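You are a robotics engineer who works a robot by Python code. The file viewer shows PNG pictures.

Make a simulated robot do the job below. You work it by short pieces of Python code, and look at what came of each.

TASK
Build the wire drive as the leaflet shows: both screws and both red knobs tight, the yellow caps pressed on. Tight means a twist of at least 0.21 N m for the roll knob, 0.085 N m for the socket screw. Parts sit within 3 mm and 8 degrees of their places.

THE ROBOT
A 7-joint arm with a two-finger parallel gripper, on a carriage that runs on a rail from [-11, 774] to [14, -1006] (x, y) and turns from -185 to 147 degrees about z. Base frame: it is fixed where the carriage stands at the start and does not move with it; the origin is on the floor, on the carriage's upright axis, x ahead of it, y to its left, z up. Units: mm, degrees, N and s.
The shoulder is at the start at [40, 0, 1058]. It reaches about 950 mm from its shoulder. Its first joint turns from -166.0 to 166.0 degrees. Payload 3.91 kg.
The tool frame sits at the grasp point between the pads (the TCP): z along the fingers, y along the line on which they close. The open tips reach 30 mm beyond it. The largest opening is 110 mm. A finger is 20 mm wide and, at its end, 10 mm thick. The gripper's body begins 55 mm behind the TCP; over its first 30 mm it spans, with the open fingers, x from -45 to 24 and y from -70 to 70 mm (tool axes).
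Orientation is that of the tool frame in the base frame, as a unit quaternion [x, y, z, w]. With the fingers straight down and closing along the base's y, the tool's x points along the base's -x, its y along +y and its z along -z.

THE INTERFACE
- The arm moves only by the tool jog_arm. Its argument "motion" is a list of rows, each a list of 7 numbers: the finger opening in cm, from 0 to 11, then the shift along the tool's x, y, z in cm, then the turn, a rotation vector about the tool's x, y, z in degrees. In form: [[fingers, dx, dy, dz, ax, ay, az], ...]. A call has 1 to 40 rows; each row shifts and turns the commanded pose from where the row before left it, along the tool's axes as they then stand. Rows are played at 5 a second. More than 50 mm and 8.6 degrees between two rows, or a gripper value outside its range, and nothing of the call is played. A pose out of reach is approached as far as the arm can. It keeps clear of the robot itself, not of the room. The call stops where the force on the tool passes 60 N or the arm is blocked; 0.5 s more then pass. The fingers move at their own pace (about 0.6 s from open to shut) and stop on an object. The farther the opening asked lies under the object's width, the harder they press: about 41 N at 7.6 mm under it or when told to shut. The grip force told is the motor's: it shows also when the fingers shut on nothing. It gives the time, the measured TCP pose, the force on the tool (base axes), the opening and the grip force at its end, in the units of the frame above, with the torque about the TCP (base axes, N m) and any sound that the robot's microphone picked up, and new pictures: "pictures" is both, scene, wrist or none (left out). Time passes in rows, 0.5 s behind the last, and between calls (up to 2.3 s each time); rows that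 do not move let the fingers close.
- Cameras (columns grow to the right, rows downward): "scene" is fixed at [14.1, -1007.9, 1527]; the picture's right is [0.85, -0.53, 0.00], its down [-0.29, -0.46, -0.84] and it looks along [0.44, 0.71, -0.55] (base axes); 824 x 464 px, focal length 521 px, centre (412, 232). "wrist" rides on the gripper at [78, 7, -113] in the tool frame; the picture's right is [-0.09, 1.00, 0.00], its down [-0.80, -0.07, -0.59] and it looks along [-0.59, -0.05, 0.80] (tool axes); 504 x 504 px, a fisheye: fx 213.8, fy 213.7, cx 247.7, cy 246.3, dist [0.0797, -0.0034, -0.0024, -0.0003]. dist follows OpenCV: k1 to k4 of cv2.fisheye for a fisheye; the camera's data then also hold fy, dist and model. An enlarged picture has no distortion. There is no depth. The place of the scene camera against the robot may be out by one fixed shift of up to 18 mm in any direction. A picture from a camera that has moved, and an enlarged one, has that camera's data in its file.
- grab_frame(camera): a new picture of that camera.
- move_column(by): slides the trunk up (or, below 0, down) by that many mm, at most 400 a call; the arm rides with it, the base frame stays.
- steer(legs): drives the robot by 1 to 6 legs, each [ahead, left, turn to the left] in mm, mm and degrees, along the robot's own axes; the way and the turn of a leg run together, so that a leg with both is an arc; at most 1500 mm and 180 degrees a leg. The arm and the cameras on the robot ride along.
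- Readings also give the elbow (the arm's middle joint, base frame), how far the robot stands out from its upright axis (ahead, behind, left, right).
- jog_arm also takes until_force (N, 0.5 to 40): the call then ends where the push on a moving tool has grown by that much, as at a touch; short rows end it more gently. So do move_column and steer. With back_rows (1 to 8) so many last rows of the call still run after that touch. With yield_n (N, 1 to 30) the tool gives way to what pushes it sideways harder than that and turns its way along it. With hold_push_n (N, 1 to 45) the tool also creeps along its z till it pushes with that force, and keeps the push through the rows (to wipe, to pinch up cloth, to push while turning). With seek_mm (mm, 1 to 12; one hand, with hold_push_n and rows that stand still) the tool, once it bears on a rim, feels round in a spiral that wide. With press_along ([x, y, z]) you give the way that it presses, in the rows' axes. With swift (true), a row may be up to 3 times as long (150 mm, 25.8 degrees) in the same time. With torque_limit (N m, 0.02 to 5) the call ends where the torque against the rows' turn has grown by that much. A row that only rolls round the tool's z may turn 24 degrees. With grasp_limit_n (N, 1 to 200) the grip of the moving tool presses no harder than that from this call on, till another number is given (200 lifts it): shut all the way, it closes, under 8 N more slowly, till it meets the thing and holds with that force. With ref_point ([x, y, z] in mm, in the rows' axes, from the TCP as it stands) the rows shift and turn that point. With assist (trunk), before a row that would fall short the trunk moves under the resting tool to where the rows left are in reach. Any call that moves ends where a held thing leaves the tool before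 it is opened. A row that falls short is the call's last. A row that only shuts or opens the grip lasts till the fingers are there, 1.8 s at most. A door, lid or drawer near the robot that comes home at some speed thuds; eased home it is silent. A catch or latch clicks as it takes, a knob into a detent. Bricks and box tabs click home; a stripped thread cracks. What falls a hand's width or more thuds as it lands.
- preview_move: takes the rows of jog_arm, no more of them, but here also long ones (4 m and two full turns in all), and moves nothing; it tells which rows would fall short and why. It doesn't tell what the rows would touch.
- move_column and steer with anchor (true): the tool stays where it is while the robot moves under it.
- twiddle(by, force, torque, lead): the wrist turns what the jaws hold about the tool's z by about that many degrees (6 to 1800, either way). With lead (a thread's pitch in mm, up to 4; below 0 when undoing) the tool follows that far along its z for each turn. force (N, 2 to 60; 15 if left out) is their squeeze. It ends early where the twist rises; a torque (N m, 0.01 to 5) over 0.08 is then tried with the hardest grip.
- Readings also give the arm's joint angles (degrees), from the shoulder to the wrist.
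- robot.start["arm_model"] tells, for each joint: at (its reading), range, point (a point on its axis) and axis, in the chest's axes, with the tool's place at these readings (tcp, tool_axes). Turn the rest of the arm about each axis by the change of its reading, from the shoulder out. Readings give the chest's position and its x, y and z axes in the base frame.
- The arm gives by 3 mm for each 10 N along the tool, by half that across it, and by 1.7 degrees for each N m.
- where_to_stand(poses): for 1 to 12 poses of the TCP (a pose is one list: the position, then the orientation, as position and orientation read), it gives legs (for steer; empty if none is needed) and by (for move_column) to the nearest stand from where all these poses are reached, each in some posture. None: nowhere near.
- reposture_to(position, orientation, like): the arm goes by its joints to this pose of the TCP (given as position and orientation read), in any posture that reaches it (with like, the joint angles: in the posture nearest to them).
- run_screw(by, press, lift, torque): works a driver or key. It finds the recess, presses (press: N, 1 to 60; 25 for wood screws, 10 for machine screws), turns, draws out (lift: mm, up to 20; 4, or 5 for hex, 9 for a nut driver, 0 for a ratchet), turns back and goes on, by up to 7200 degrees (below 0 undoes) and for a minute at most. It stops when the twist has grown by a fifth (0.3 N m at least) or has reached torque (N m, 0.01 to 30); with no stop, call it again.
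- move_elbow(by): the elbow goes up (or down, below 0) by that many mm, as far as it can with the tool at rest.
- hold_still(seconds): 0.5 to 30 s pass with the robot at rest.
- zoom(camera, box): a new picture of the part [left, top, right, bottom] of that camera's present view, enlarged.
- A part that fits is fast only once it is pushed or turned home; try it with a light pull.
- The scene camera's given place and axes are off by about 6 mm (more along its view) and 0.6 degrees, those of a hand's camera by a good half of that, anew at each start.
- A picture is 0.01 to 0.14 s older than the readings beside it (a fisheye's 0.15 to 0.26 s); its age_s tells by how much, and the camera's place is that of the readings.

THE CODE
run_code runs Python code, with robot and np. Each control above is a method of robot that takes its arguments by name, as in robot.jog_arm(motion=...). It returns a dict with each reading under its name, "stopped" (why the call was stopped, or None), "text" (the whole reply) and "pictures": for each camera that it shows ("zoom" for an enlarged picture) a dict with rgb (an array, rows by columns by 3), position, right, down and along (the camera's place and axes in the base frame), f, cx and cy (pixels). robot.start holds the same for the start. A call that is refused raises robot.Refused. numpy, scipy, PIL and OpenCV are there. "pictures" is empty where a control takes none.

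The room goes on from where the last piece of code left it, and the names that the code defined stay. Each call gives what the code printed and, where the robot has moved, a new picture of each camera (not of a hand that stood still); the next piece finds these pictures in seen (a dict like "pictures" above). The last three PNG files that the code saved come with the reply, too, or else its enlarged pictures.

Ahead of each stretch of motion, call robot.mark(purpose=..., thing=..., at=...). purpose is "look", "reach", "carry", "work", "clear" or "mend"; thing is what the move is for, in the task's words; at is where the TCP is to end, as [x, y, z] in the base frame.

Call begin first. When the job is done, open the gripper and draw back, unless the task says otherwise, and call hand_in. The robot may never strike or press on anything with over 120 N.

Request:
begin()

```text
The code runs in /workdir/runs/start0.
time: 0.0
position: [144.3, -412.4, 1231.4]
orientation: [0.0, 1.0, 0.0, 0.001]
wrist_force: [-0.4, 0.0, -0.1]
wrist_torque: [0.02, 0.04, -0.02]
opening: 110.1
grip_force: 0.1
joint angles: [103.4, 4.4, 29.6, 91.8, -2.2, 84.3, -73.6]
elbow: [44.6, -62.6, 1436.3]
trunk travel left (down, up): [-503.0, 87.0]
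robot x, y, heading: [-1.6, 2.2, -0.1]
stands out: [209.0, 209.0, 986.0, 1217.0]
chest position: [0.5, -0.4, 1058.3]
chest axes: [[1.0, 0.0, 0.0], [0.0, 1.0, 0.0], [0.0, 0.0, 1.0]]
at 0 s; pictures: scene, wrist
```

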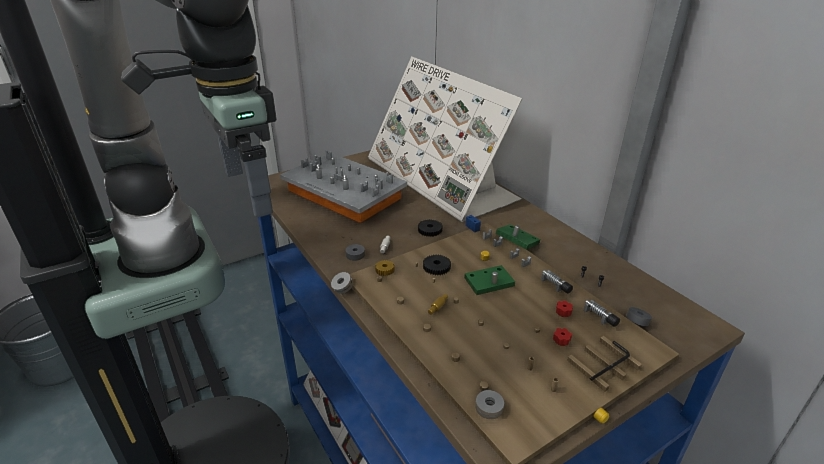

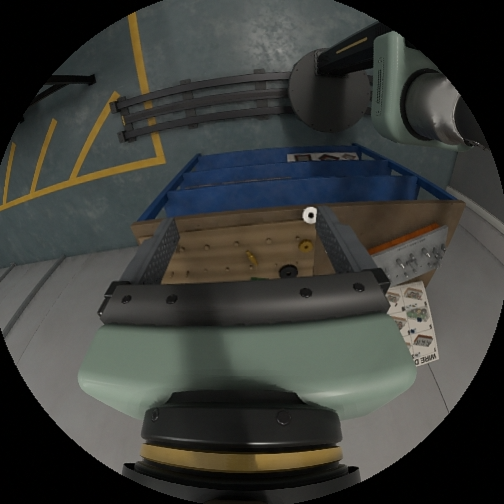

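```python
print(robot.start.keys())
print(robot.start['arm_model'])
for k,v in robot.start['pictures'].items():
    print(k,{a:b for a,b in v.items() if a!='rgb'})
from PIL import Image
r=robot.zoom(camera='scene',box=[360,50,530,225])
print({a:b for a,b in r['pictures']['zoom'].items() if a!='rgb'}, r['pictures']['zoom']['rgb'].shape)
Image.fromarray(r['pictures']['zoom']['rgb']).save('leaf.png')
```

```text
dict_keys(['stopped', 'text', 'time', 'position', 'orientation', 'wrist_force', 'wrist_torque', 'opening', 'grip_force', 'joint angles', 'elbow', 'trunk travel left (down, up)', 'robot x, y, heading', 'stands out', 'chest position', 'chest axes', 'pictures', 'arm_model'])
{'at': [103.42, 4.43, 29.63, 91.84, -2.2, 84.3, -73.64], 'range': [[-164.0, 164.0], [-84.0, 118.0], [-147.0, 147.0], [2.0, 147.0], [-164.0, 164.0], [-115.0, 115.0], [-172.0, 172.0]], 'point': [[40.0, 0.0, -160.0], [40.0, 0.0, 0.0], [38.0, -8.6, 113.7], [43.8, -64.8, 376.3], [75.7, -178.8, 402.5], [144.3, -412.5, 378.2], [144.3, -412.5, 308.2]], 'axis': [[0.0, 0.0, -1.0], [0.9727, -0.2321, 0.0], [-0.0179, -0.0752, 0.997], [0.9599, 0.2776, 0.0382], [0.2801, -0.9548, -0.0991], [0.9596, 0.2815, 0.0], [0.0, -0.0002, -1.0]], 'slides': [False, False, False, False, False, False, False], 'tcp': [144.3, -412.5, 173.2], 'tool_axes': [[-1.0, 0.0001, 0.0], [0.0001, 1.0, -0.0002], [0.0, -0.0002, -1.0]]}
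scene {'position': array([   14.1, -1007.9,  1527. ]), 'right': array([ 0.8496, -0.5275,  0.    ]), 'down': array([-0.2881, -0.464 , -0.8377]), 'along': array([ 0.4418,  0.7117, -0.5462]), 'f': 520.9, 'cx': 412.0, 'cy': 232.0, 'age_s': 0.033}
wrist {'position': array([  65.8, -406.5, 1345.4]), 'right': array([8.630e-02, 9.963e-01, 4.000e-04]), 'down': array([ 0.8005, -0.0697,  0.5952]), 'along': array([ 0.5931, -0.0511, -0.8036]), 'f': 213.8, 'cx': 247.7, 'cy': 246.3, 'fy': 213.7, 'dist': array([ 0.0797, -0.0034, -0.0024, -0.0003]), 'model': 'fisheye', 'age_s': 0.174}
{'position': array([   14.1, -1007.9,  1527. ]), 'right': array([ 0.8496, -0.5275,  0.    ]), 'down': array([-0.2881, -0.464 , -0.8377]), 'along': array([ 0.4418,  0.7117, -0.5462]), 'f': 1381.1, 'cx': 324.5, 'cy': 482.6, 'age_s': 0.033} (464, 824, 3)
at 0 s; pictures: leaf.png
```

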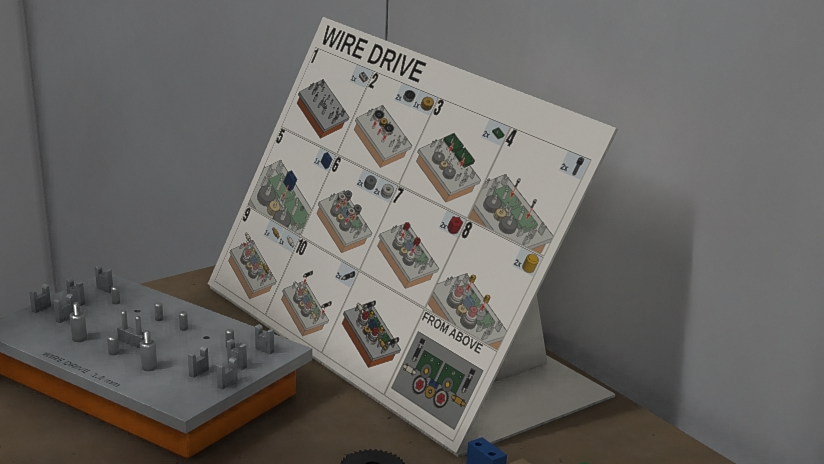

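```python
import cv2
def zoom(cam,box):
    return robot.zoom(camera=cam,box=[float(b) for b in box])['pictures']['zoom']
# mosaic of whole scene at 6x
S=robot.start['pictures']['scene']
def mosaic(x0,y0,x1,y1,sc=6):
    W=int((x1-x0)*sc);H=int((y1-y0)*sc)
    out=np.zeros((H,W,3),np.uint8)
    for ty in np.arange(y0,y1,70):
        for tx in np.arange(x0,x1,125):
            bx=min(tx,824-137.33);by=min(ty,464-77.33)
            z=zoom('scene',[bx,by,bx+137.33,by+77.33])
            s=z['f']/S['f']
            # mosaic px u -> scene px (x0+u/sc) -> zoom px
            A=np.array([[s/sc,0,(x0-S['cx'])*s+z['cx']],[0,s/sc,(y0-S['cy'])*s+z['cy']]])
            w=cv2.warpAffine(z['rgb'],A,(W,H),flags=cv2.INTER_CUBIC|cv2.WARP_INVERSE_MAP)
            m=cv2.warpAffine(np.ones(z['rgb'].shape[:2],np.uint8),A,(W,H),flags=cv2.INTER_NEAREST|cv2.WARP_INVERSE_MAP)
            m=cv2.erode(m,np.ones((7,7),np.uint8))
            out[m>0]=w[m>0]
    return out
L=mosaic(360,50,530,225)
Image.fromarray(L).save('leaf.png')
print(L.shape)
```

```text
(1050, 1020, 3)
at 0 s; pictures: leaf.png
```

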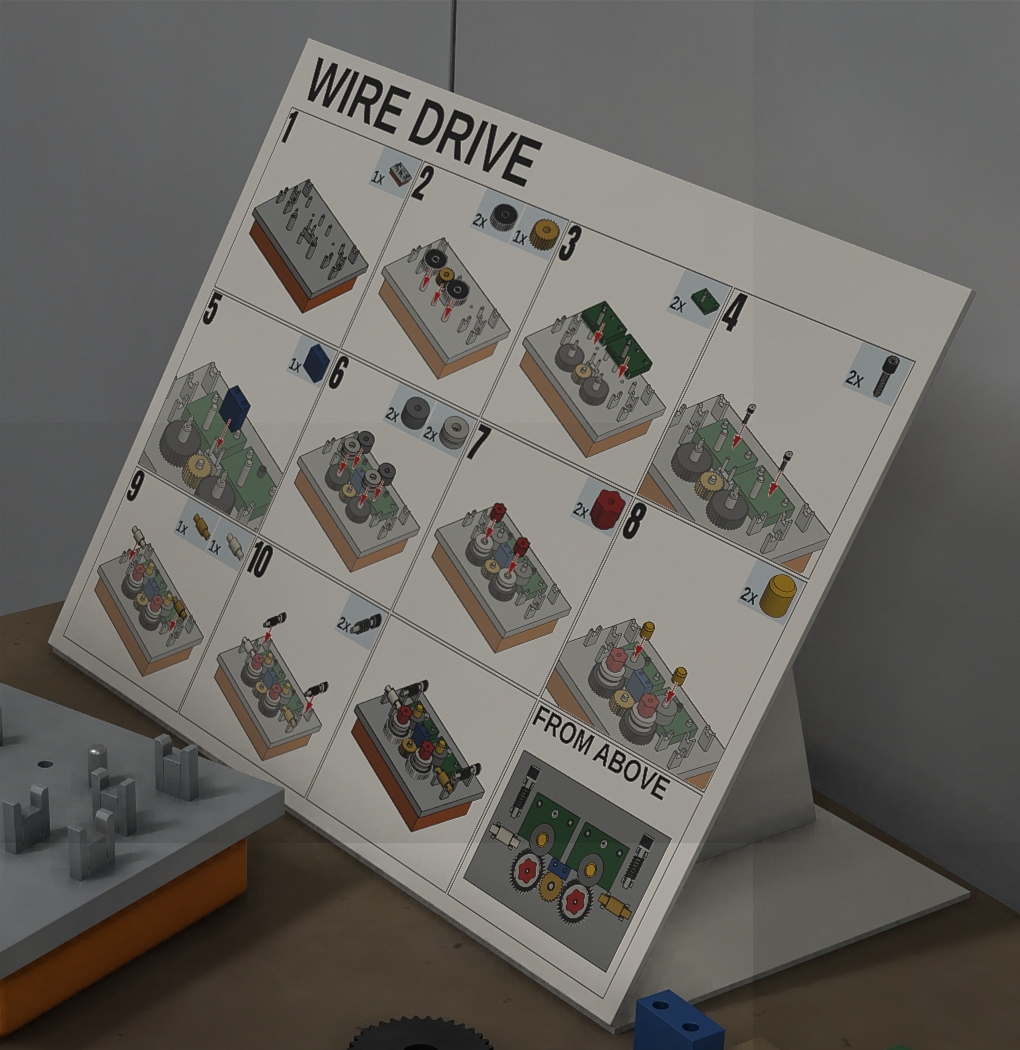

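```python
src=np.float32([[308,38],[973,290],[612,1030],[49,645]])
W,H=2000,1700
Hm=cv2.getPerspectiveTransform(src,np.float32([[0,0],[W,0],[W,H],[0,H]]))
R=cv2.warpPerspective(L,Hm,(W,H),flags=cv2.INTER_CUBIC)
R=np.clip(R.astype(float)*1.5,0,255).astype(np.uint8)
Image.fromarray(R[150:700]).save('l1.png')
Image.fromarray(R[650:1200]).save('l2.png')
Image.fromarray(R[1150:]).save('l3.png')
```

```text
at 0 s; pictures: l1.png, l2.png, l3.png
```

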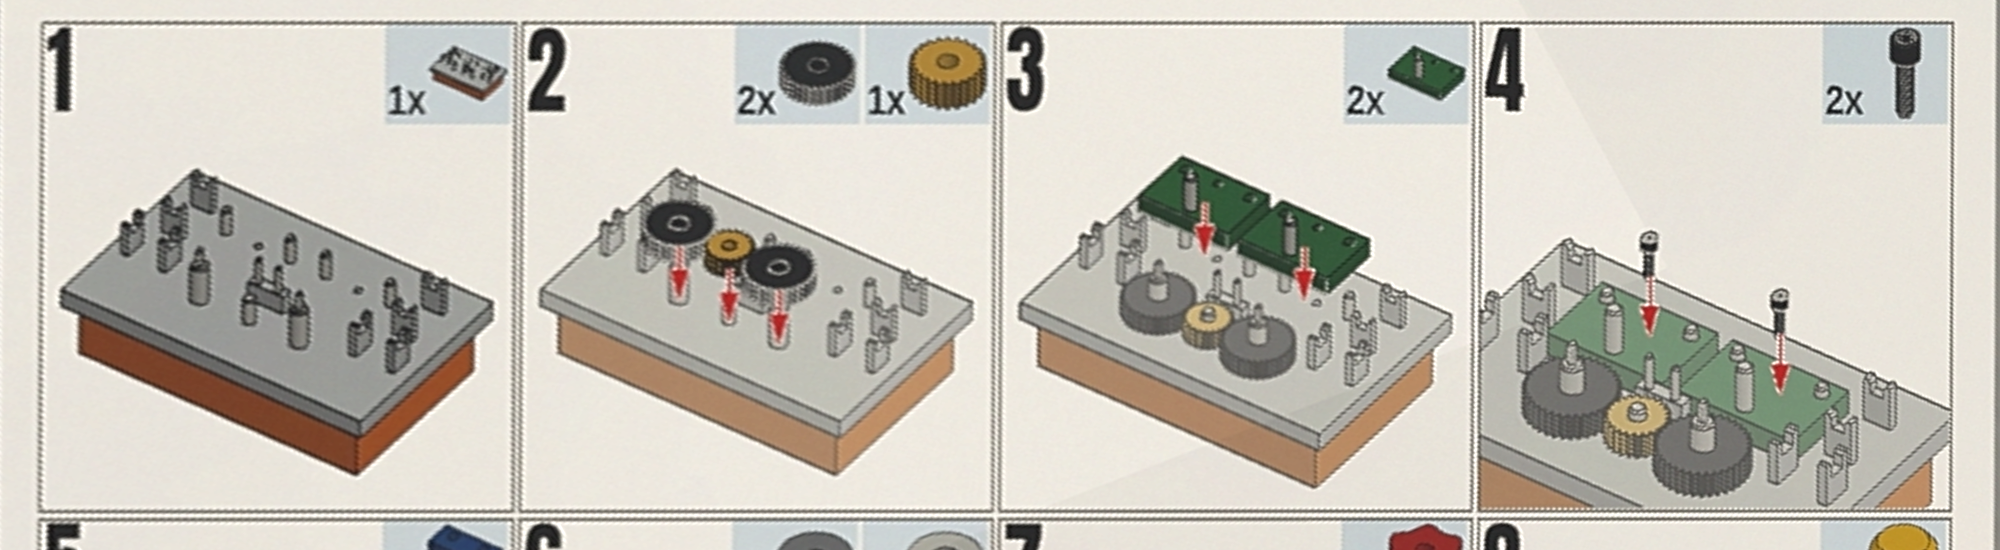

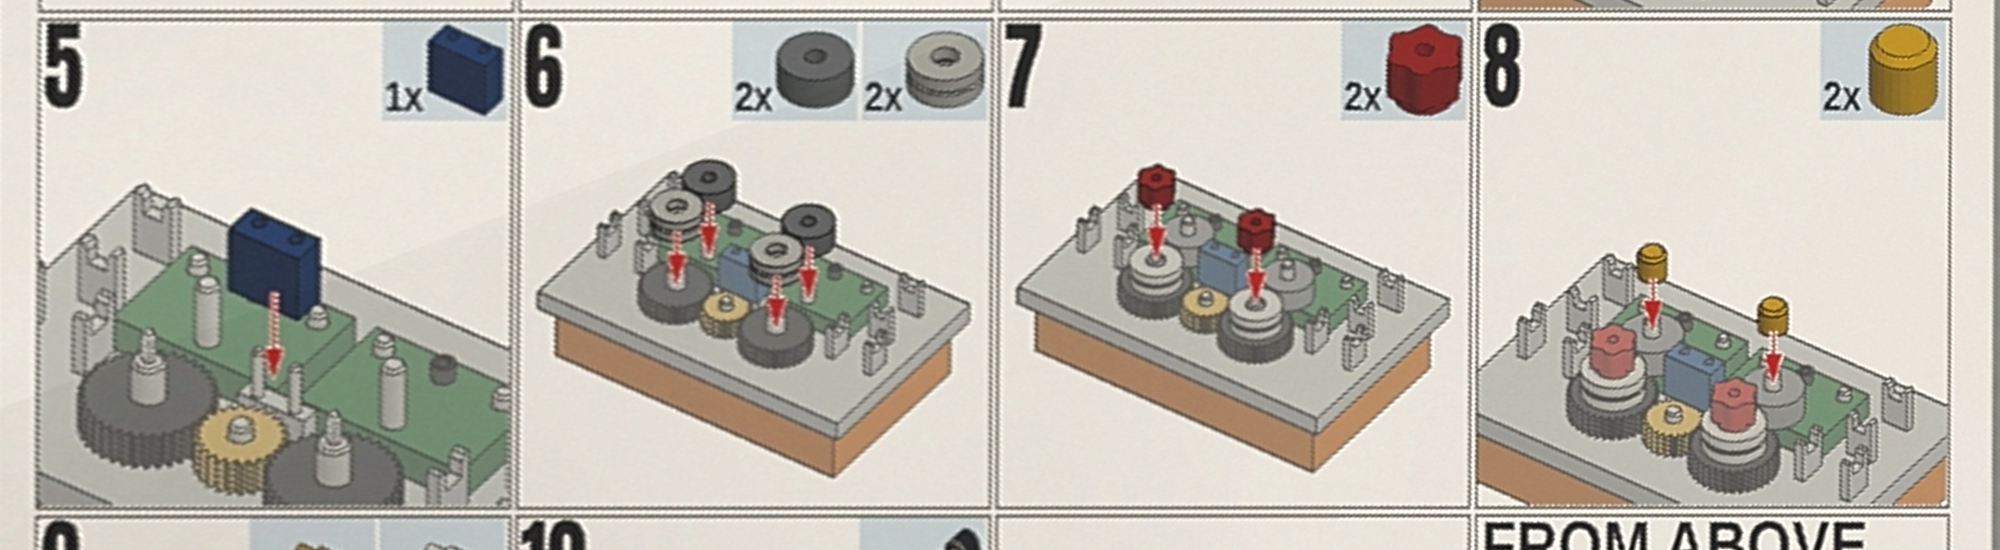

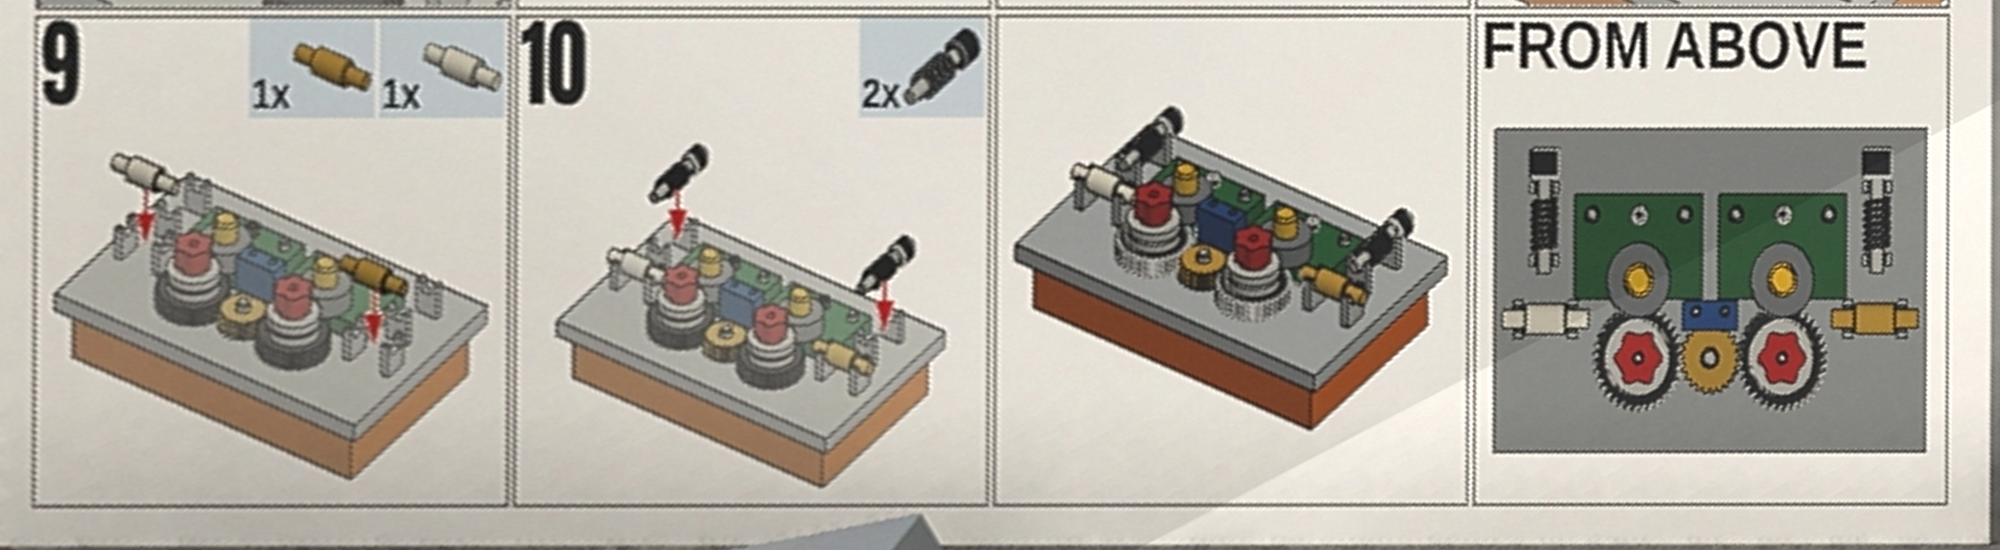

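```python
def br(a,g=1.5): return np.clip(a.astype(float)*g,0,255).astype(np.uint8)
A=mosaic(270,140,420,230); Image.fromarray(br(A)).resize((1350,810),Image.BICUBIC).save('a.png')
B=mosaic(320,205,560,345); Image.fromarray(br(B)).save('b.png')
C=mosaic(460,255,690,440); Image.fromarray(br(C)).save('c.png')
```

```text
at 0 s; pictures: a.png, b.png, c.png
```

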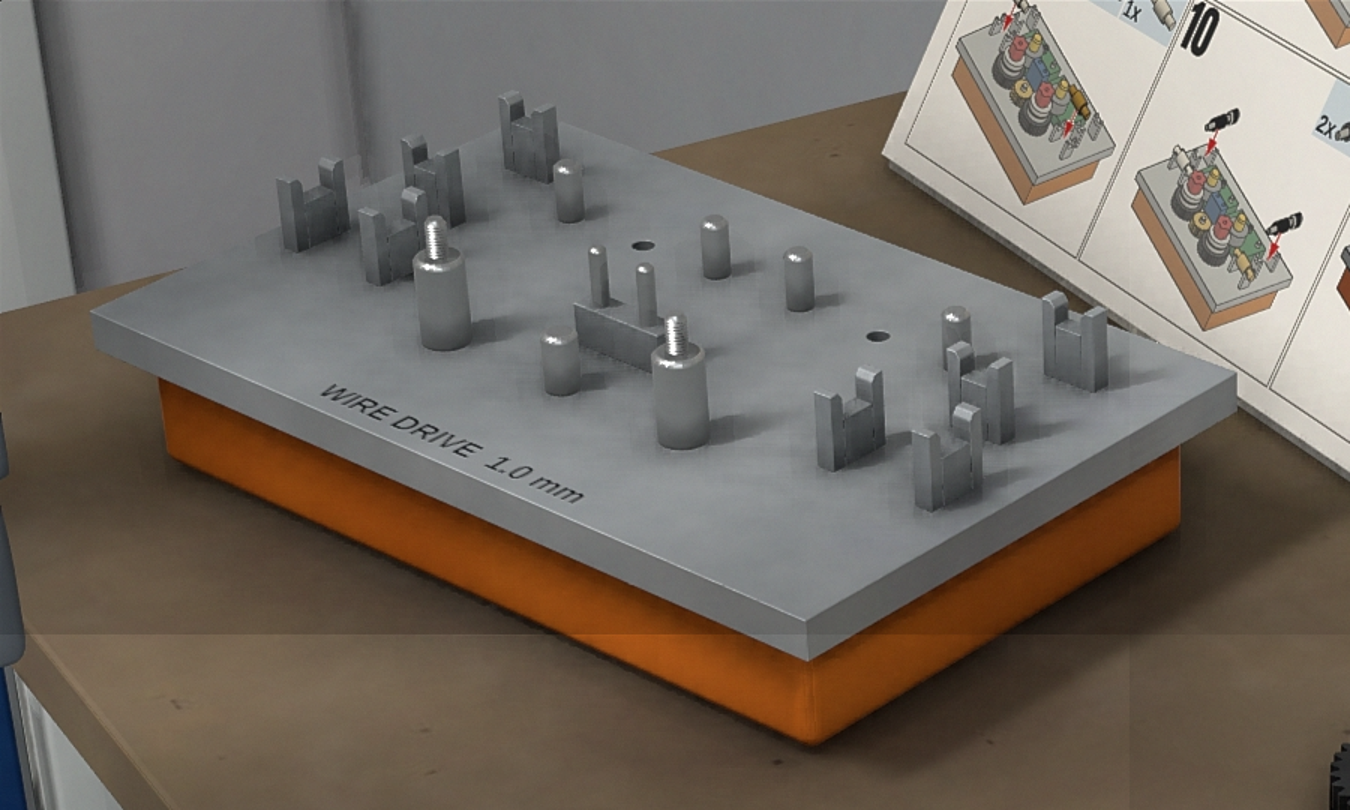

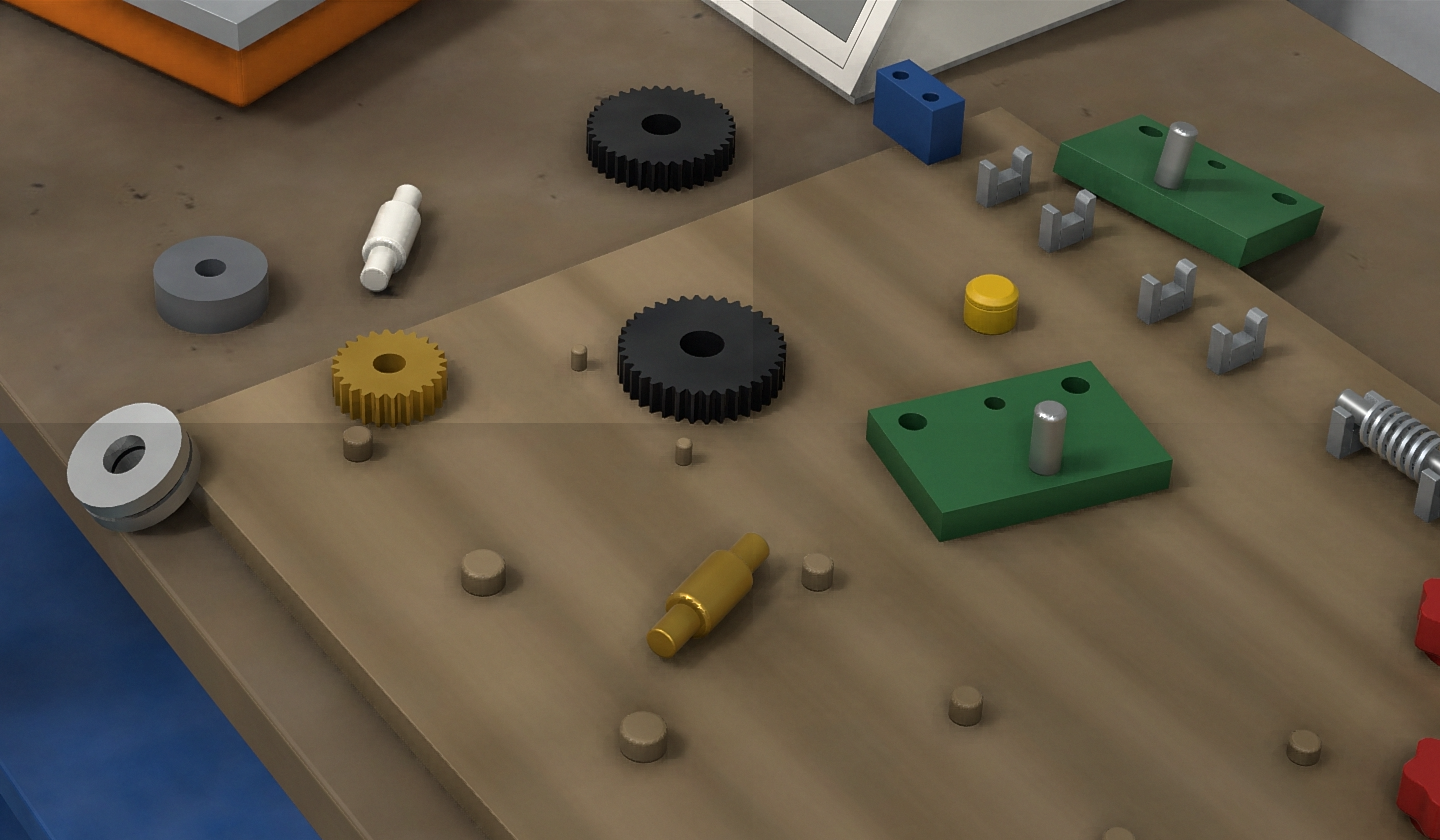

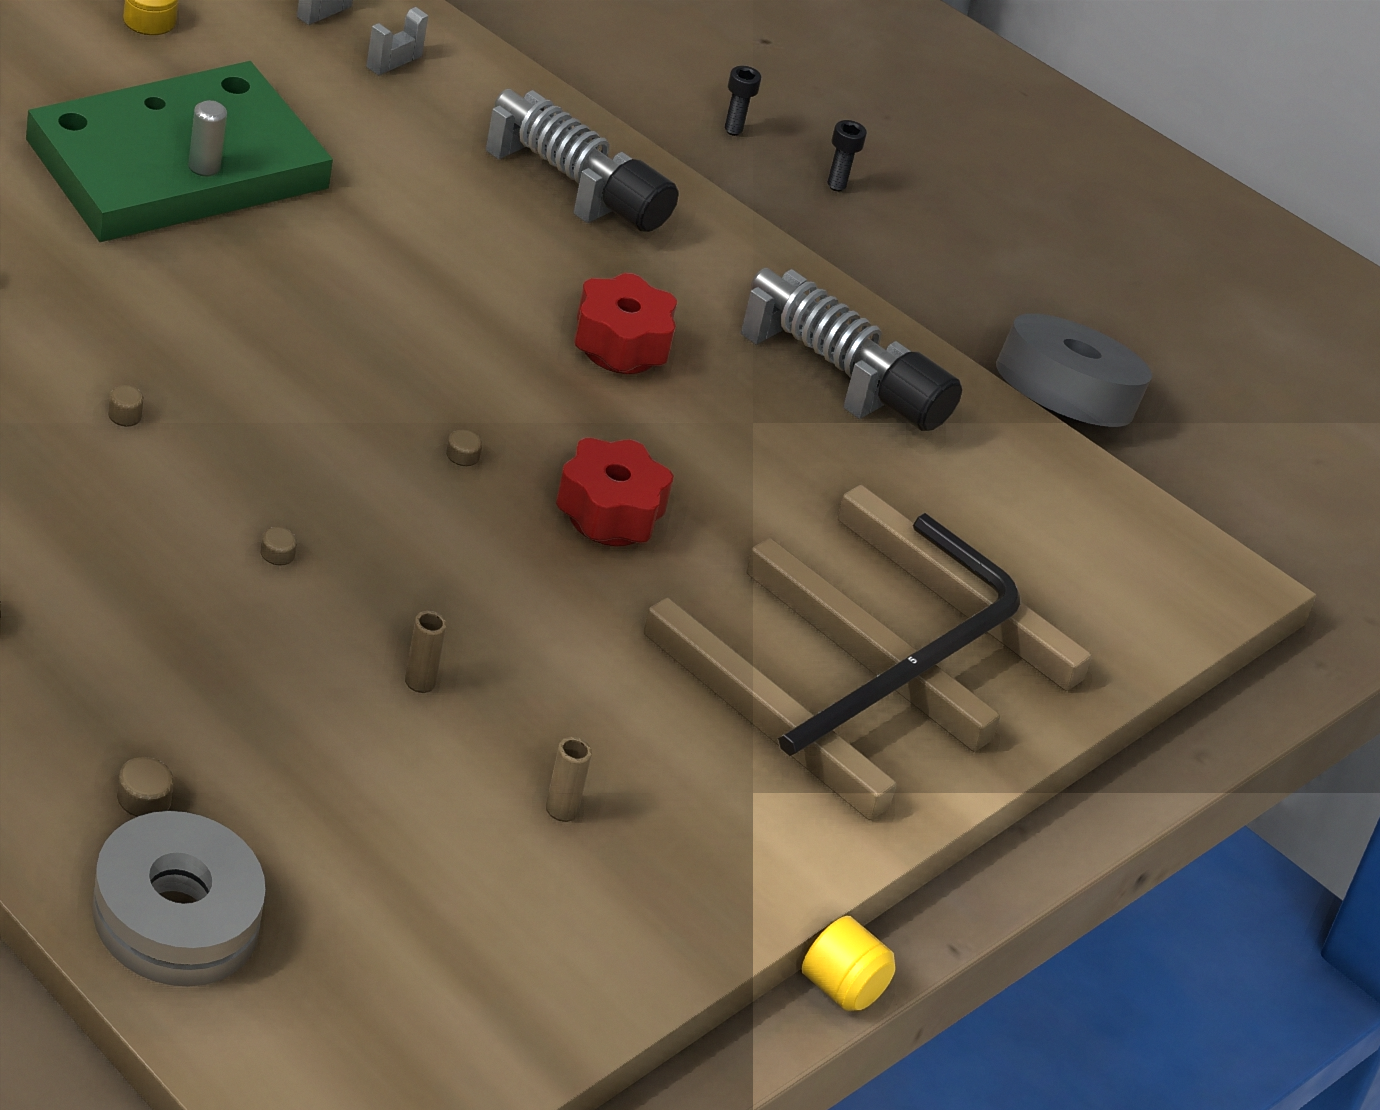

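```python
Wp=robot.grab_frame(camera='wrist')['pictures']['wrist']
z1=zoom('wrist',[240,195,330,285]); Image.fromarray(br(z1['rgb'])).resize((1008,1008),Image.BICUBIC).save('a.png')
z2=zoom('wrist',[365,210,455,300]); Image.fromarray(br(z2['rgb'])).resize((1008,1008),Image.BICUBIC).save('b.png')
z3=zoom('wrist',[160,195,250,285]); Image.fromarray(br(z3['rgb'])).resize((1008,1008),Image.BICUBIC).save('c.png')
for z in (z1,z2,z3): print({a:b for a,b in z.items() if a!='rgb'},z['rgb'].shape)
```

```text
{'position': array([  65.8, -406.5, 1345.4]), 'right': array([8.630e-02, 9.963e-01, 4.000e-04]), 'down': array([ 0.8005, -0.0697,  0.5952]), 'along': array([ 0.5931, -0.0511, -0.8036]), 'f': 1136.6, 'cx': 41.4, 'cy': 288.0, 'age_s': 0.174} (504, 504, 3)
{'position': array([  65.8, -406.5, 1345.4]), 'right': array([8.630e-02, 9.963e-01, 4.000e-04]), 'down': array([ 0.8005, -0.0697,  0.5952]), 'along': array([ 0.5931, -0.0511, -0.8036]), 'f': 691.0, 'cx': -411.6, 'cy': 212.3, 'age_s': 0.174} (504, 504, 3)
{'position': array([  65.8, -406.5, 1345.4]), 'right': array([8.630e-02, 9.963e-01, 4.000e-04]), 'down': array([ 0.8005, -0.0697,  0.5952]), 'along': array([ 0.5931, -0.0511, -0.8036]), 'f': 1128.1, 'cx': 491.2, 'cy': 287.7, 'age_s': 0.174} (504, 504, 3)
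at 0 s; pictures: a.png, b.png, c.png
```

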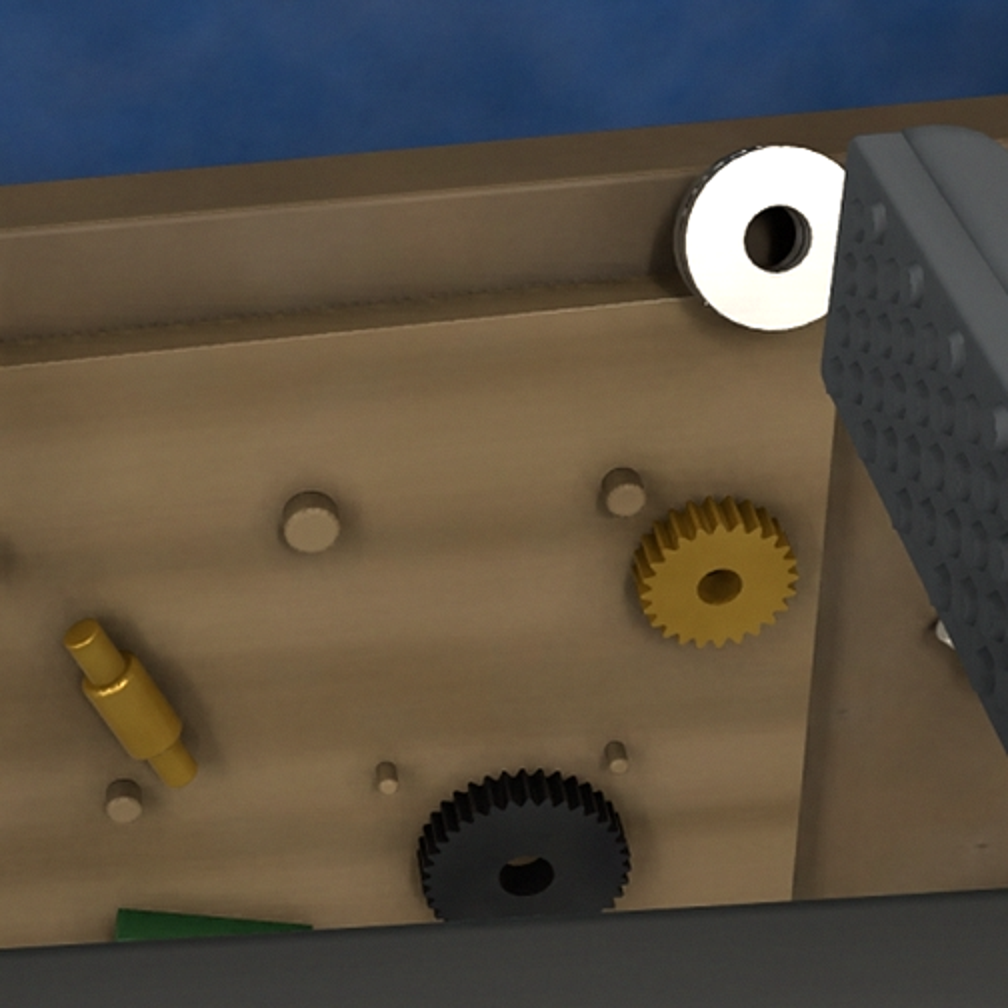

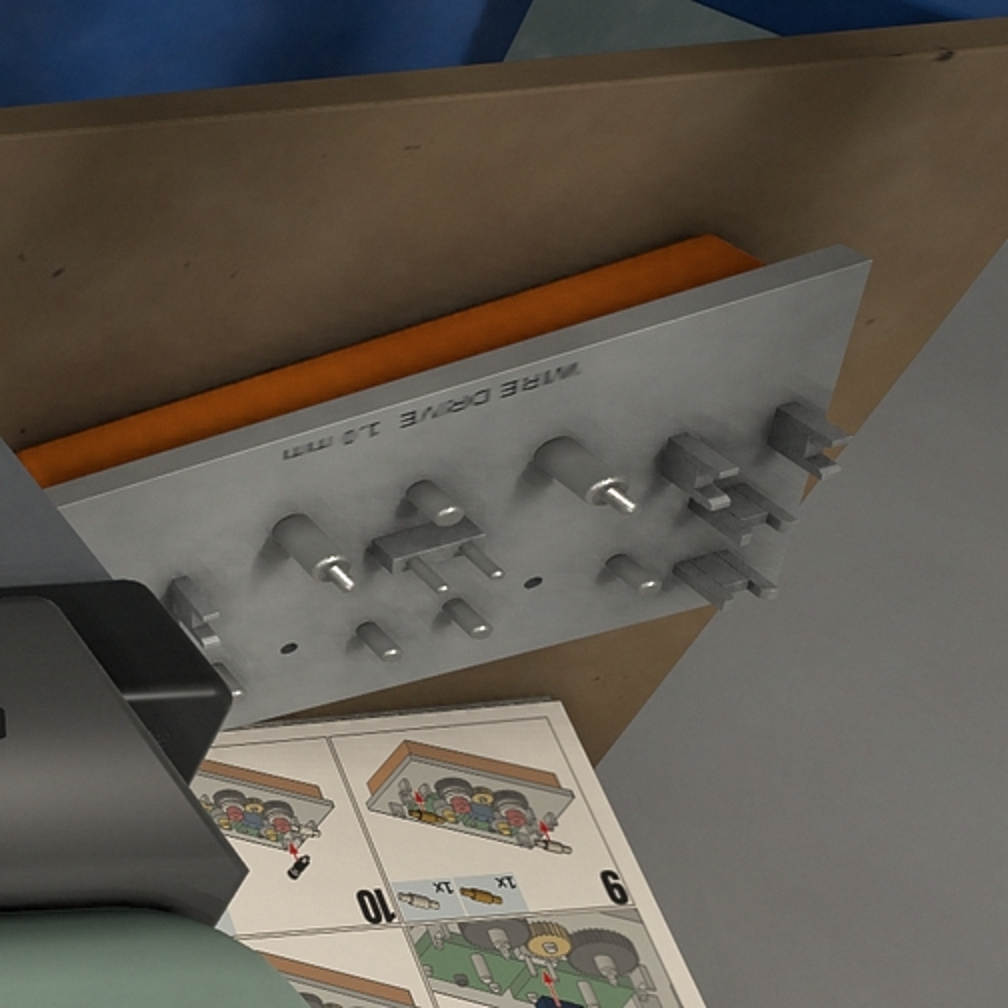

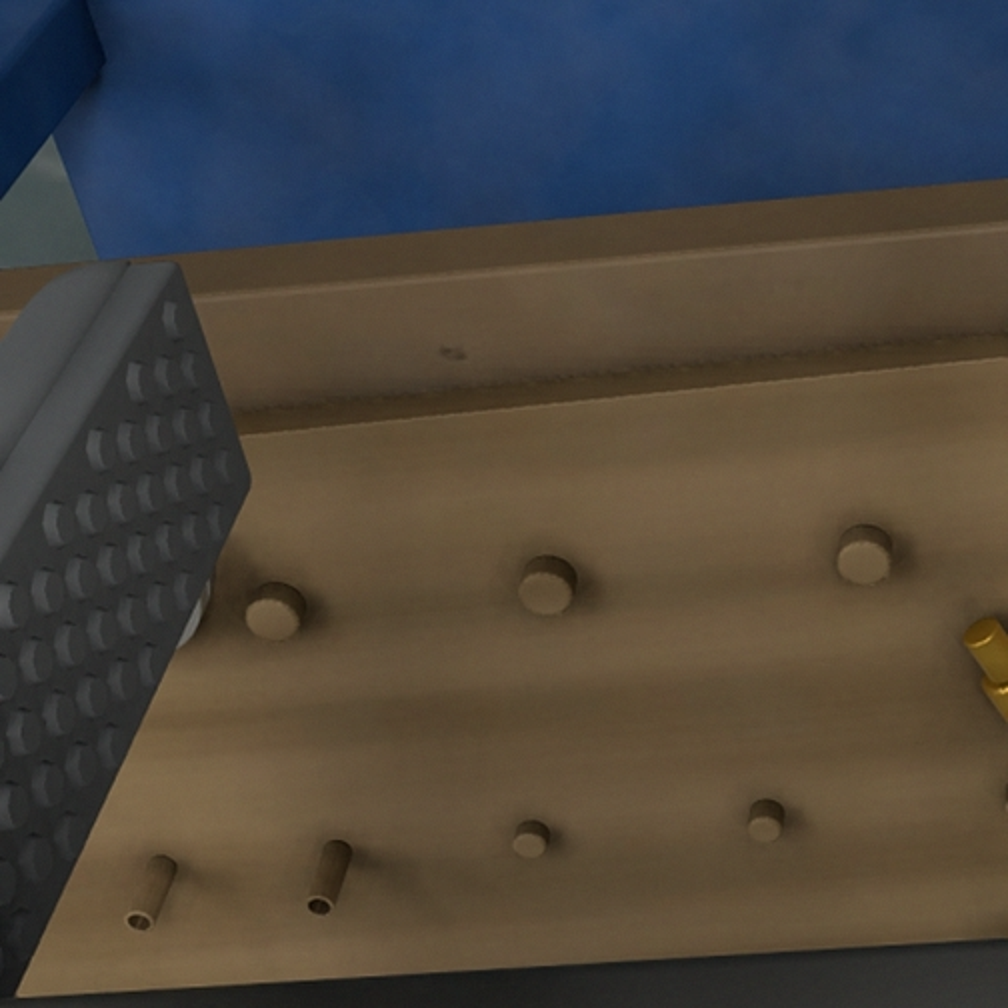

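```python
from scipy.spatial.transform import Rotation as Rot
np.set_printoptions(precision=2,suppress=True,linewidth=160)
def ray(c,u,v):
    d=c['along']+c['right']*(u-c['cx'])/c['f']+c['down']*(v-c['cy'])/c['f']
    return np.array(c['position'],float),d/np.linalg.norm(d)
def tri(rays):
    A=np.zeros((3,3));b=np.zeros(3)
    for p,d in rays:
        M=np.eye(3)-np.outer(d,d);A+=M;b+=M@p
    x=np.linalg.solve(A,b)
    return x,np.array([np.linalg.norm(np.cross(x-p,d)) for p,d in rays])
def onz(r,z):
    p,d=r;return p+d*(z-p[2])/d[2]
sA=lambda u,v:ray(S,270+u/9,140+v/9)
sB=lambda u,v:ray(S,320+u/6,205+v/6)
sC=lambda u,v:ray(S,460+u/6,255+v/6)
w=lambda z,u,v:ray(z,u/2,v/2)
pairs={'pinion hole':(sB(389,363),w(z1,719,586)),'gear hole':(sB(702,344),w(z1,526,876)),'roll tilt':(sB(124,455),w(z1,778,239)),
'peg a':(sB(483,563),w(z1,311,529)),'peg b':(sB(643,725),w(z3,863,561)),'tube1':(sC(430,621),w(z3,320,905)),'tube2':(sC(575,748),w(z3,139,921)),
'stud L':(sA(434,219),w(z2,630,506)),'stud R':(sA(675,316),w(z2,348,585)),'hole L':(sA(643,245),w(z2,533,583)),'hole R':(sA(878,336),w(z2,289,648)),'corner':(sA(91,312),w(z2,872,262)),
'orange bot':(sA(166,458),w(z2,712,236))}
for k,v in pairs.items(): print(k,*tri(v))
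```

```text
pinion hole [ 400.55 -283.93  914.25] [0.44 0.44]
gear hole [ 495.37 -326.07  911.16] [0.69 0.69]
roll tilt [ 308.68 -278.29  911.74] [0.6 0.6]
peg a [ 379.53 -379.5   908.14] [0.07 0.07]
peg b [ 382.96 -462.67  906.65] [0.11 0.11]
tube1 [ 476.15 -618.47  915.98] [0.1 0.1]
tube2 [ 478.44 -668.66  915.16] [0.01 0.01]
stud L [417.49  68.79 980.75] [3.48 3.48]
stud R [449.82 -10.6  978.09] [3.01 3.01]
hole L [490.46  99.37 942.85] [2.27 2.27]
hole R [522.7   19.38 940.4 ] [2.24 2.24]
corner [340.63 127.77 950.81] [1.28 1.28]
orange bot [355.14 124.97 904.23] [0.13 0.13]
at 0 s; pictures: none, as the robot has not moved
```

```python
zt,zb=887,899
pts={'gear1':(sB(660,124),zt+12),'gear2':(sB(702,344),zb+12),'pinion':(sB(389,363),zb+14),'proll1':(sB(210,267),zt+14),'groll1':(sB(124,455),911),
'white':(sB(391,238),zt+8),'brass':(sB(708,595),zb+8),'blue':(sB(916,86),zb+28),'green1 post':(sB(1170,180),zb+10),'green2 post':(sB(1045,466),zb+12),'cap1':(sB(991,290),zb+15),
'spring1':(sC(570,140),zb+14),'spring2':(sC(830,322),zb+14),'screw1':(sC(735,130),zt),'screw2':(sC(838,186),zt),'knob1':(sC(628,305),zb+20),'knob2':(sC(617,472),zb+20),
'proll2':(sC(1082,348),zt+22),'groll2':(sC(181,878),zb+14),'cap2':(sC(848,962),zt+9),'key':(sC(912,660),zb+12),
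'board c1':(sB(1000,107),zb),'board c2':(sC(1316,596),zb),'board c3':(sB(182,411),zb),'table c':(ray(S,745,333),zt),'table c0':(ray(S,270,175),zt),
'plate FL':(sA(91,312),942),'plate FR':(sA(806,620),942),'plate BR':(sA(1237,372),942),'leaf BL':(ray(S,360+49/6,50+645/6),zt),'leaf BR':(ray(S,360+612/6,50+1030/6),zt)}
P0={}
for k,(r,z) in pts.items(): P0[k]=onz(r,z); print(k,P0[k])
G=mosaic(110,20,300,230,4); Image.fromarray(br(G,1.8)).save('a.png')
z=zoom('wrist',[90,160,400,470]); Image.fromarray(br(z['rgb'])).resize((1008,1008),Image.BICUBIC).save('b.png')
```

```text
gear1 [ 570.22 -188.81  899.  ]
gear2 [ 496.35 -325.24  911.  ]
pinion [ 401.86 -282.07  913.  ]
proll1 [ 383.76 -186.27  901.  ]
groll1 [ 308.37 -277.81  911.  ]
white [ 450.29 -196.28  895.  ]
brass [ 430.04 -426.44  907.  ]
blue [ 639.12 -253.04  927.  ]
green1 post [ 696.15 -329.68  909.  ]
green2 post [ 551.7 -435.4  911. ]
cap1 [ 594.18 -354.67  914.  ]
spring1 [ 656.49 -487.97  913.  ]
spring2 [ 659.11 -590.88  913.  ]
screw1 [ 734.  -490.9  887. ]
screw2 [ 740.01 -529.14  887.  ]
knob1 [ 608.41 -558.64  919.  ]
knob2 [ 555.18 -606.63  919.  ]
proll2 [ 717.02 -634.87  909.  ]
groll2 [ 370.89 -646.55  913.  ]
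cap2 [ 501.18 -740.31  896.  ]
key [ 576.9  -691.27  911.  ]
board c1 [ 686.05 -246.62  899.  ]
board c2 [ 698.93 -727.25  899.  ]
board c3 [ 340.19 -252.61  899.  ]
table c [ 853.19 -750.94  887.  ]
table c0 [354.45 268.16 887.  ]
plate FL [347.06 147.07 942.  ]
plate FR [ 438.22 -105.29  942.  ]
plate BR [596.17 -49.37 942.  ]
leaf BL [631.77 226.57 887.  ]
leaf BR [ 653.48 -197.88  887.  ]
at 0 s; pictures: a.png, b.png
```

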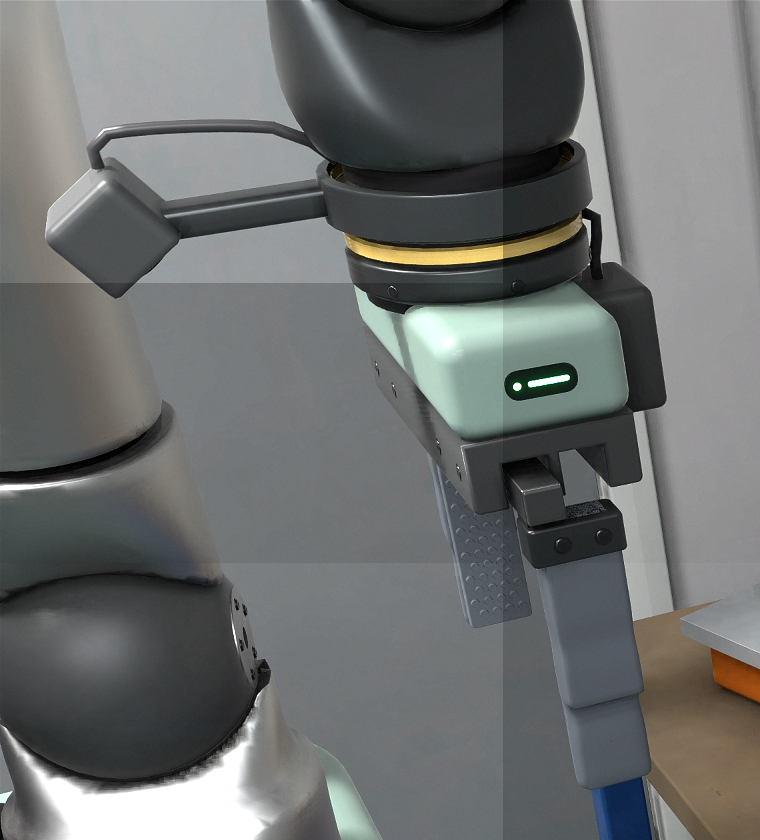

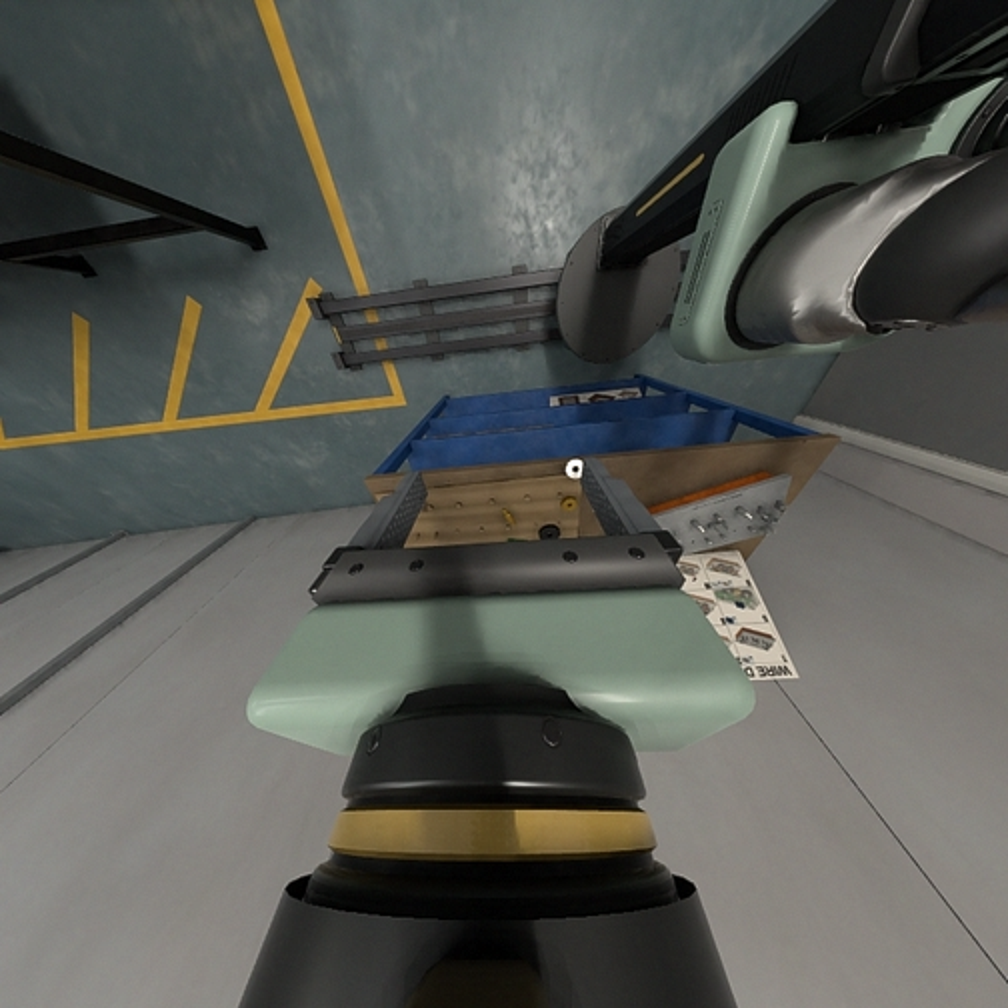

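```python
def proj(c,P):
    P=np.atleast_2d(P)-c['position']
    z=P@c['along'];return np.stack([c['cx']+c['f']*(P@c['right'])/z,c['cy']+c['f']*(P@c['down'])/z],-1)
def pose(r): return np.array(r['position'],float),Rot.from_quat(r['orientation']).as_matrix()
p0,R0=pose(robot.start)
for z,s in ((z1,1),(z3,-1)):
    print(2*proj(z,np.array([[10,55*s,30],[-10,55*s,30]])@R0.T+p0))
print(R0.T@(z1['position']-p0),R0.T@z1['right'],R0.T@z1['along'])
def Rd(phi): # fingers down, yaw phi
    return Rot.from_euler('z',phi,degrees=True).as_matrix()@np.diag([-1.,1,-1])
q=lambda R:Rot.from_matrix(R).as_quat().tolist()
poses=[[740,-529,935]+q(Rd(0)),[717,-635,930]+q(Rd(0)),[696,-330,945]+q(Rd(0)),[308,-278,930]+q(Rd(0)),[420,130,990]+q(Rd(110)),[480,140,1050]+q(Rd(20)),[501,-740,930]+q(Rd(0)),[740,-529,1030]+q(Rd(0))]
print(robot.where_to_stand(poses=poses)['text'])
am=robot.start['arm_model']
def fk(J,chest):
    T=np.eye(4);out=[]
    for j in range(7):
        a=np.array(am['axis'][j]);a=a/np.linalg.norm(a);pt=np.array(am['point'][j])
        out.append((T@np.r_[pt,1])[:3]+chest)
        Rj=Rot.from_rotvec(a*np.radians(J[j]-am['at'][j])).as_matrix()
        M=np.eye(4);M[:3,:3]=Rj;M[:3,3]=pt-Rj@pt;T=T@M
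    return (T@np.r_[am['tcp'],1])[:3]+chest,T[:3,:3]@np.array(am['tool_axes']).T,out
for j4 in (2,10,20,30,40,60): 
    J=list(am['at']);J[3]=j4;print(j4,np.linalg.norm(fk(J,np.zeros(3))[2][5]-[40,0,0]))
```

```text
[[891.96  69.91]
 [857.87 325.98]]
[[207.05 199.24]
 [283.32 436.35]]
[  78.27    5.9  -114.16] [-0.09  1.   -0.  ] [-0.59 -0.05  0.8 ]
legs: None
by: None
2 741.1433371182372
10 743.7153638385981
20 741.8389945301597
30 734.3208827111375
40 721.2183736495964
60 678.7018493662829
at 0 s; pictures: scene, wrist
```

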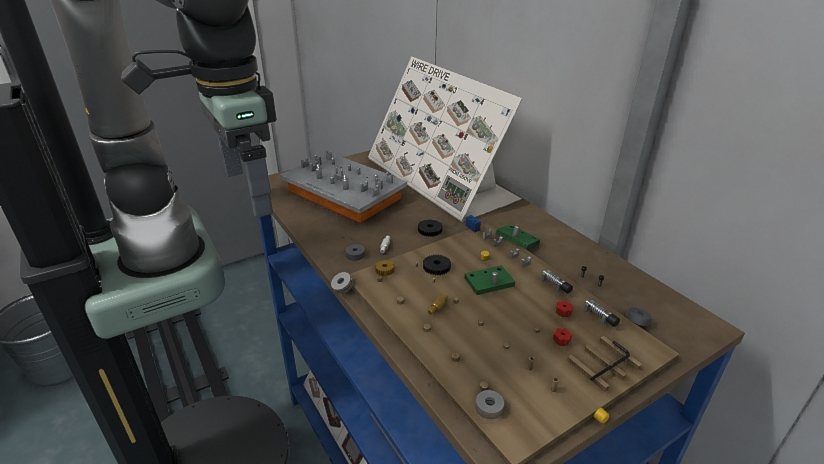

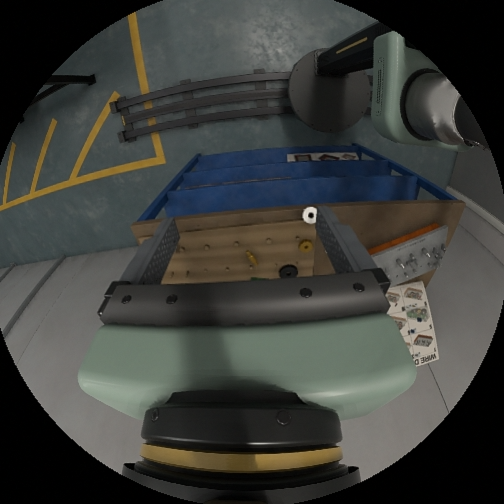

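```python
from scipy.spatial.transform import Slerp
from scipy.ndimage import gaussian_filter1d, map_coordinates, gaussian_filter
from scipy.optimize import least_squares
class St: pass
st=St(); st.r=robot.start; st.open=110.
def upd(r,quiet=False):
    st.r=r
    if not quiet:
        p,R=pose(r)
        print('t',r['time'],'p',p,'yaw %.2f'%yaw(R),'z-axis',np.round(R[:,2],3).tolist(),'F',r['wrist_force'],'T',r['wrist_torque'],'open',r['opening'],'grip',r['grip_force'],'stopped',r['stopped'])
        ex=[l for l in r['text'].split('\n') if not any(l.startswith(k) for k in ('time','position','orientation','wrist_force','wrist_torque','opening','grip_force','elbow','trunk travel','robot x','stands out','chest'))]
        print('   ',' | '.join(ex))
    return r
def yaw(R): return np.degrees(np.arctan2(-R[0,1],R[1,1]))
def cur(): return pose(st.r)
def to_rows(ps,Rs,os_,p,R):
    rows=[]
    for a,B,o in zip(ps,Rs,os_):
        rows.append([float(np.clip(o,0,110))/10]+(R.T@(a-p)/10).tolist()+np.degrees(Rot.from_matrix(R.T@B).as_rotvec()).tolist());p,R=a,B
    return rows
def plan(wps,v=44,wd=8.0,blend=0.8,start=None,ease=1.5):
    p,R=start if start else cur()
    K=[(p,R,st.open)]
    for wp in wps:
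        a,B,o=(list(wp)+[None,None])[:3]
        K.append((np.array(a,float),K[-1][1] if B is None else B,K[-1][2] if o is None else o))
    seg=[max(np.linalg.norm(b[0]-a[0])/v,np.degrees(Rot.from_matrix(a[1].T@b[1]).magnitude())/wd,1e-3) for a,b in zip(K,K[1:])]
    s=np.r_[0,np.cumsum(seg)];Ls=s[-1]
    N=800;ss=np.linspace(0,Ls,N)
    P=np.stack([np.interp(ss,s,[k[0][i] for k in K]) for i in range(3)],1)
    if len(wps)>1 and blend>0:
        sg=blend*0.5/Ls*N;pad=min(int(4*sg)+1,N-1)
        E=np.r_[2*P[0]-P[pad:0:-1],P,2*P[-1]-P[-2:-pad-2:-1]]
        P=gaussian_filter1d(E,sg,axis=0)[pad:pad+N]; P[0]=K[0][0];P[-1]=K[-1][0]
    sl=Slerp(s,Rot.from_matrix([k[1] for k in K]))
    n=int(np.ceil(Ls+ease));t=np.linspace(0,n,1000);vel=np.minimum(1,np.minimum(t+.15,n-t+.05)/max(ease,1e-3));c=np.r_[0,np.cumsum((vel[1:]+vel[:-1])/2)];c=c/c[-1]*Ls
    sq=np.clip(np.interp(np.arange(1,n+1),t,c),0,Ls)
    ps=np.stack([np.interp(sq,ss,P[:,i]) for i in range(3)],1)
    return to_rows(ps,sl(sq).as_matrix(),np.interp(sq,s,[k[2] for k in K]),p,R),K[-1][2]
def jog(rows,quiet=False,**kw):
    r=robot.jog_arm(motion=rows,**kw);st.open=rows[-1][0]*10
    return upd(r,quiet)
def go(wps,v=44,wd=8.0,blend=0.8,tail=0,ease=1.5,check=True,**kw):
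    rows,o=plan(wps,v,wd,blend,ease=ease)
    rows+= [[o/10,0,0,0,0,0,0]]*tail
    assert len(rows)<=40,len(rows)
    return jog(rows,**kw)
def prev(wps,**kw):
    rows,o=plan(wps,**kw);print(len(rows),robot.preview_move(motion=rows)['text'])
def mark(pu,th,at): robot.mark(purpose=pu,thing=th,at=[float(a) for a in at])
tgt=[401,-283,1005]
prev([([300,-330,1130],Rd(12),80),(tgt,Rd(20),60)])
mark('reach','brass pinion',tgt)
go([([330,-315,1110],Rd(14),80),(tgt,Rd(20),60)])
```

```text
10 every row is in reach
t 2.7 p [ 401.  -282.2 1004.5] yaw 20.04 z-axis [-0.004, -0.003, -1.0] F [0.5, -1.2, 0.5] T [0.03, 0.0, -0.01] open 59.6 grip 0.1 stopped None
    joint angles: [71.7, 22.9, 41.1, 110.7, -18.9, 53.2, -41.4] | joints allow a turn about the tool's z of: [230.0, -170.0]
at 3 s; pictures: scene, wrist
```

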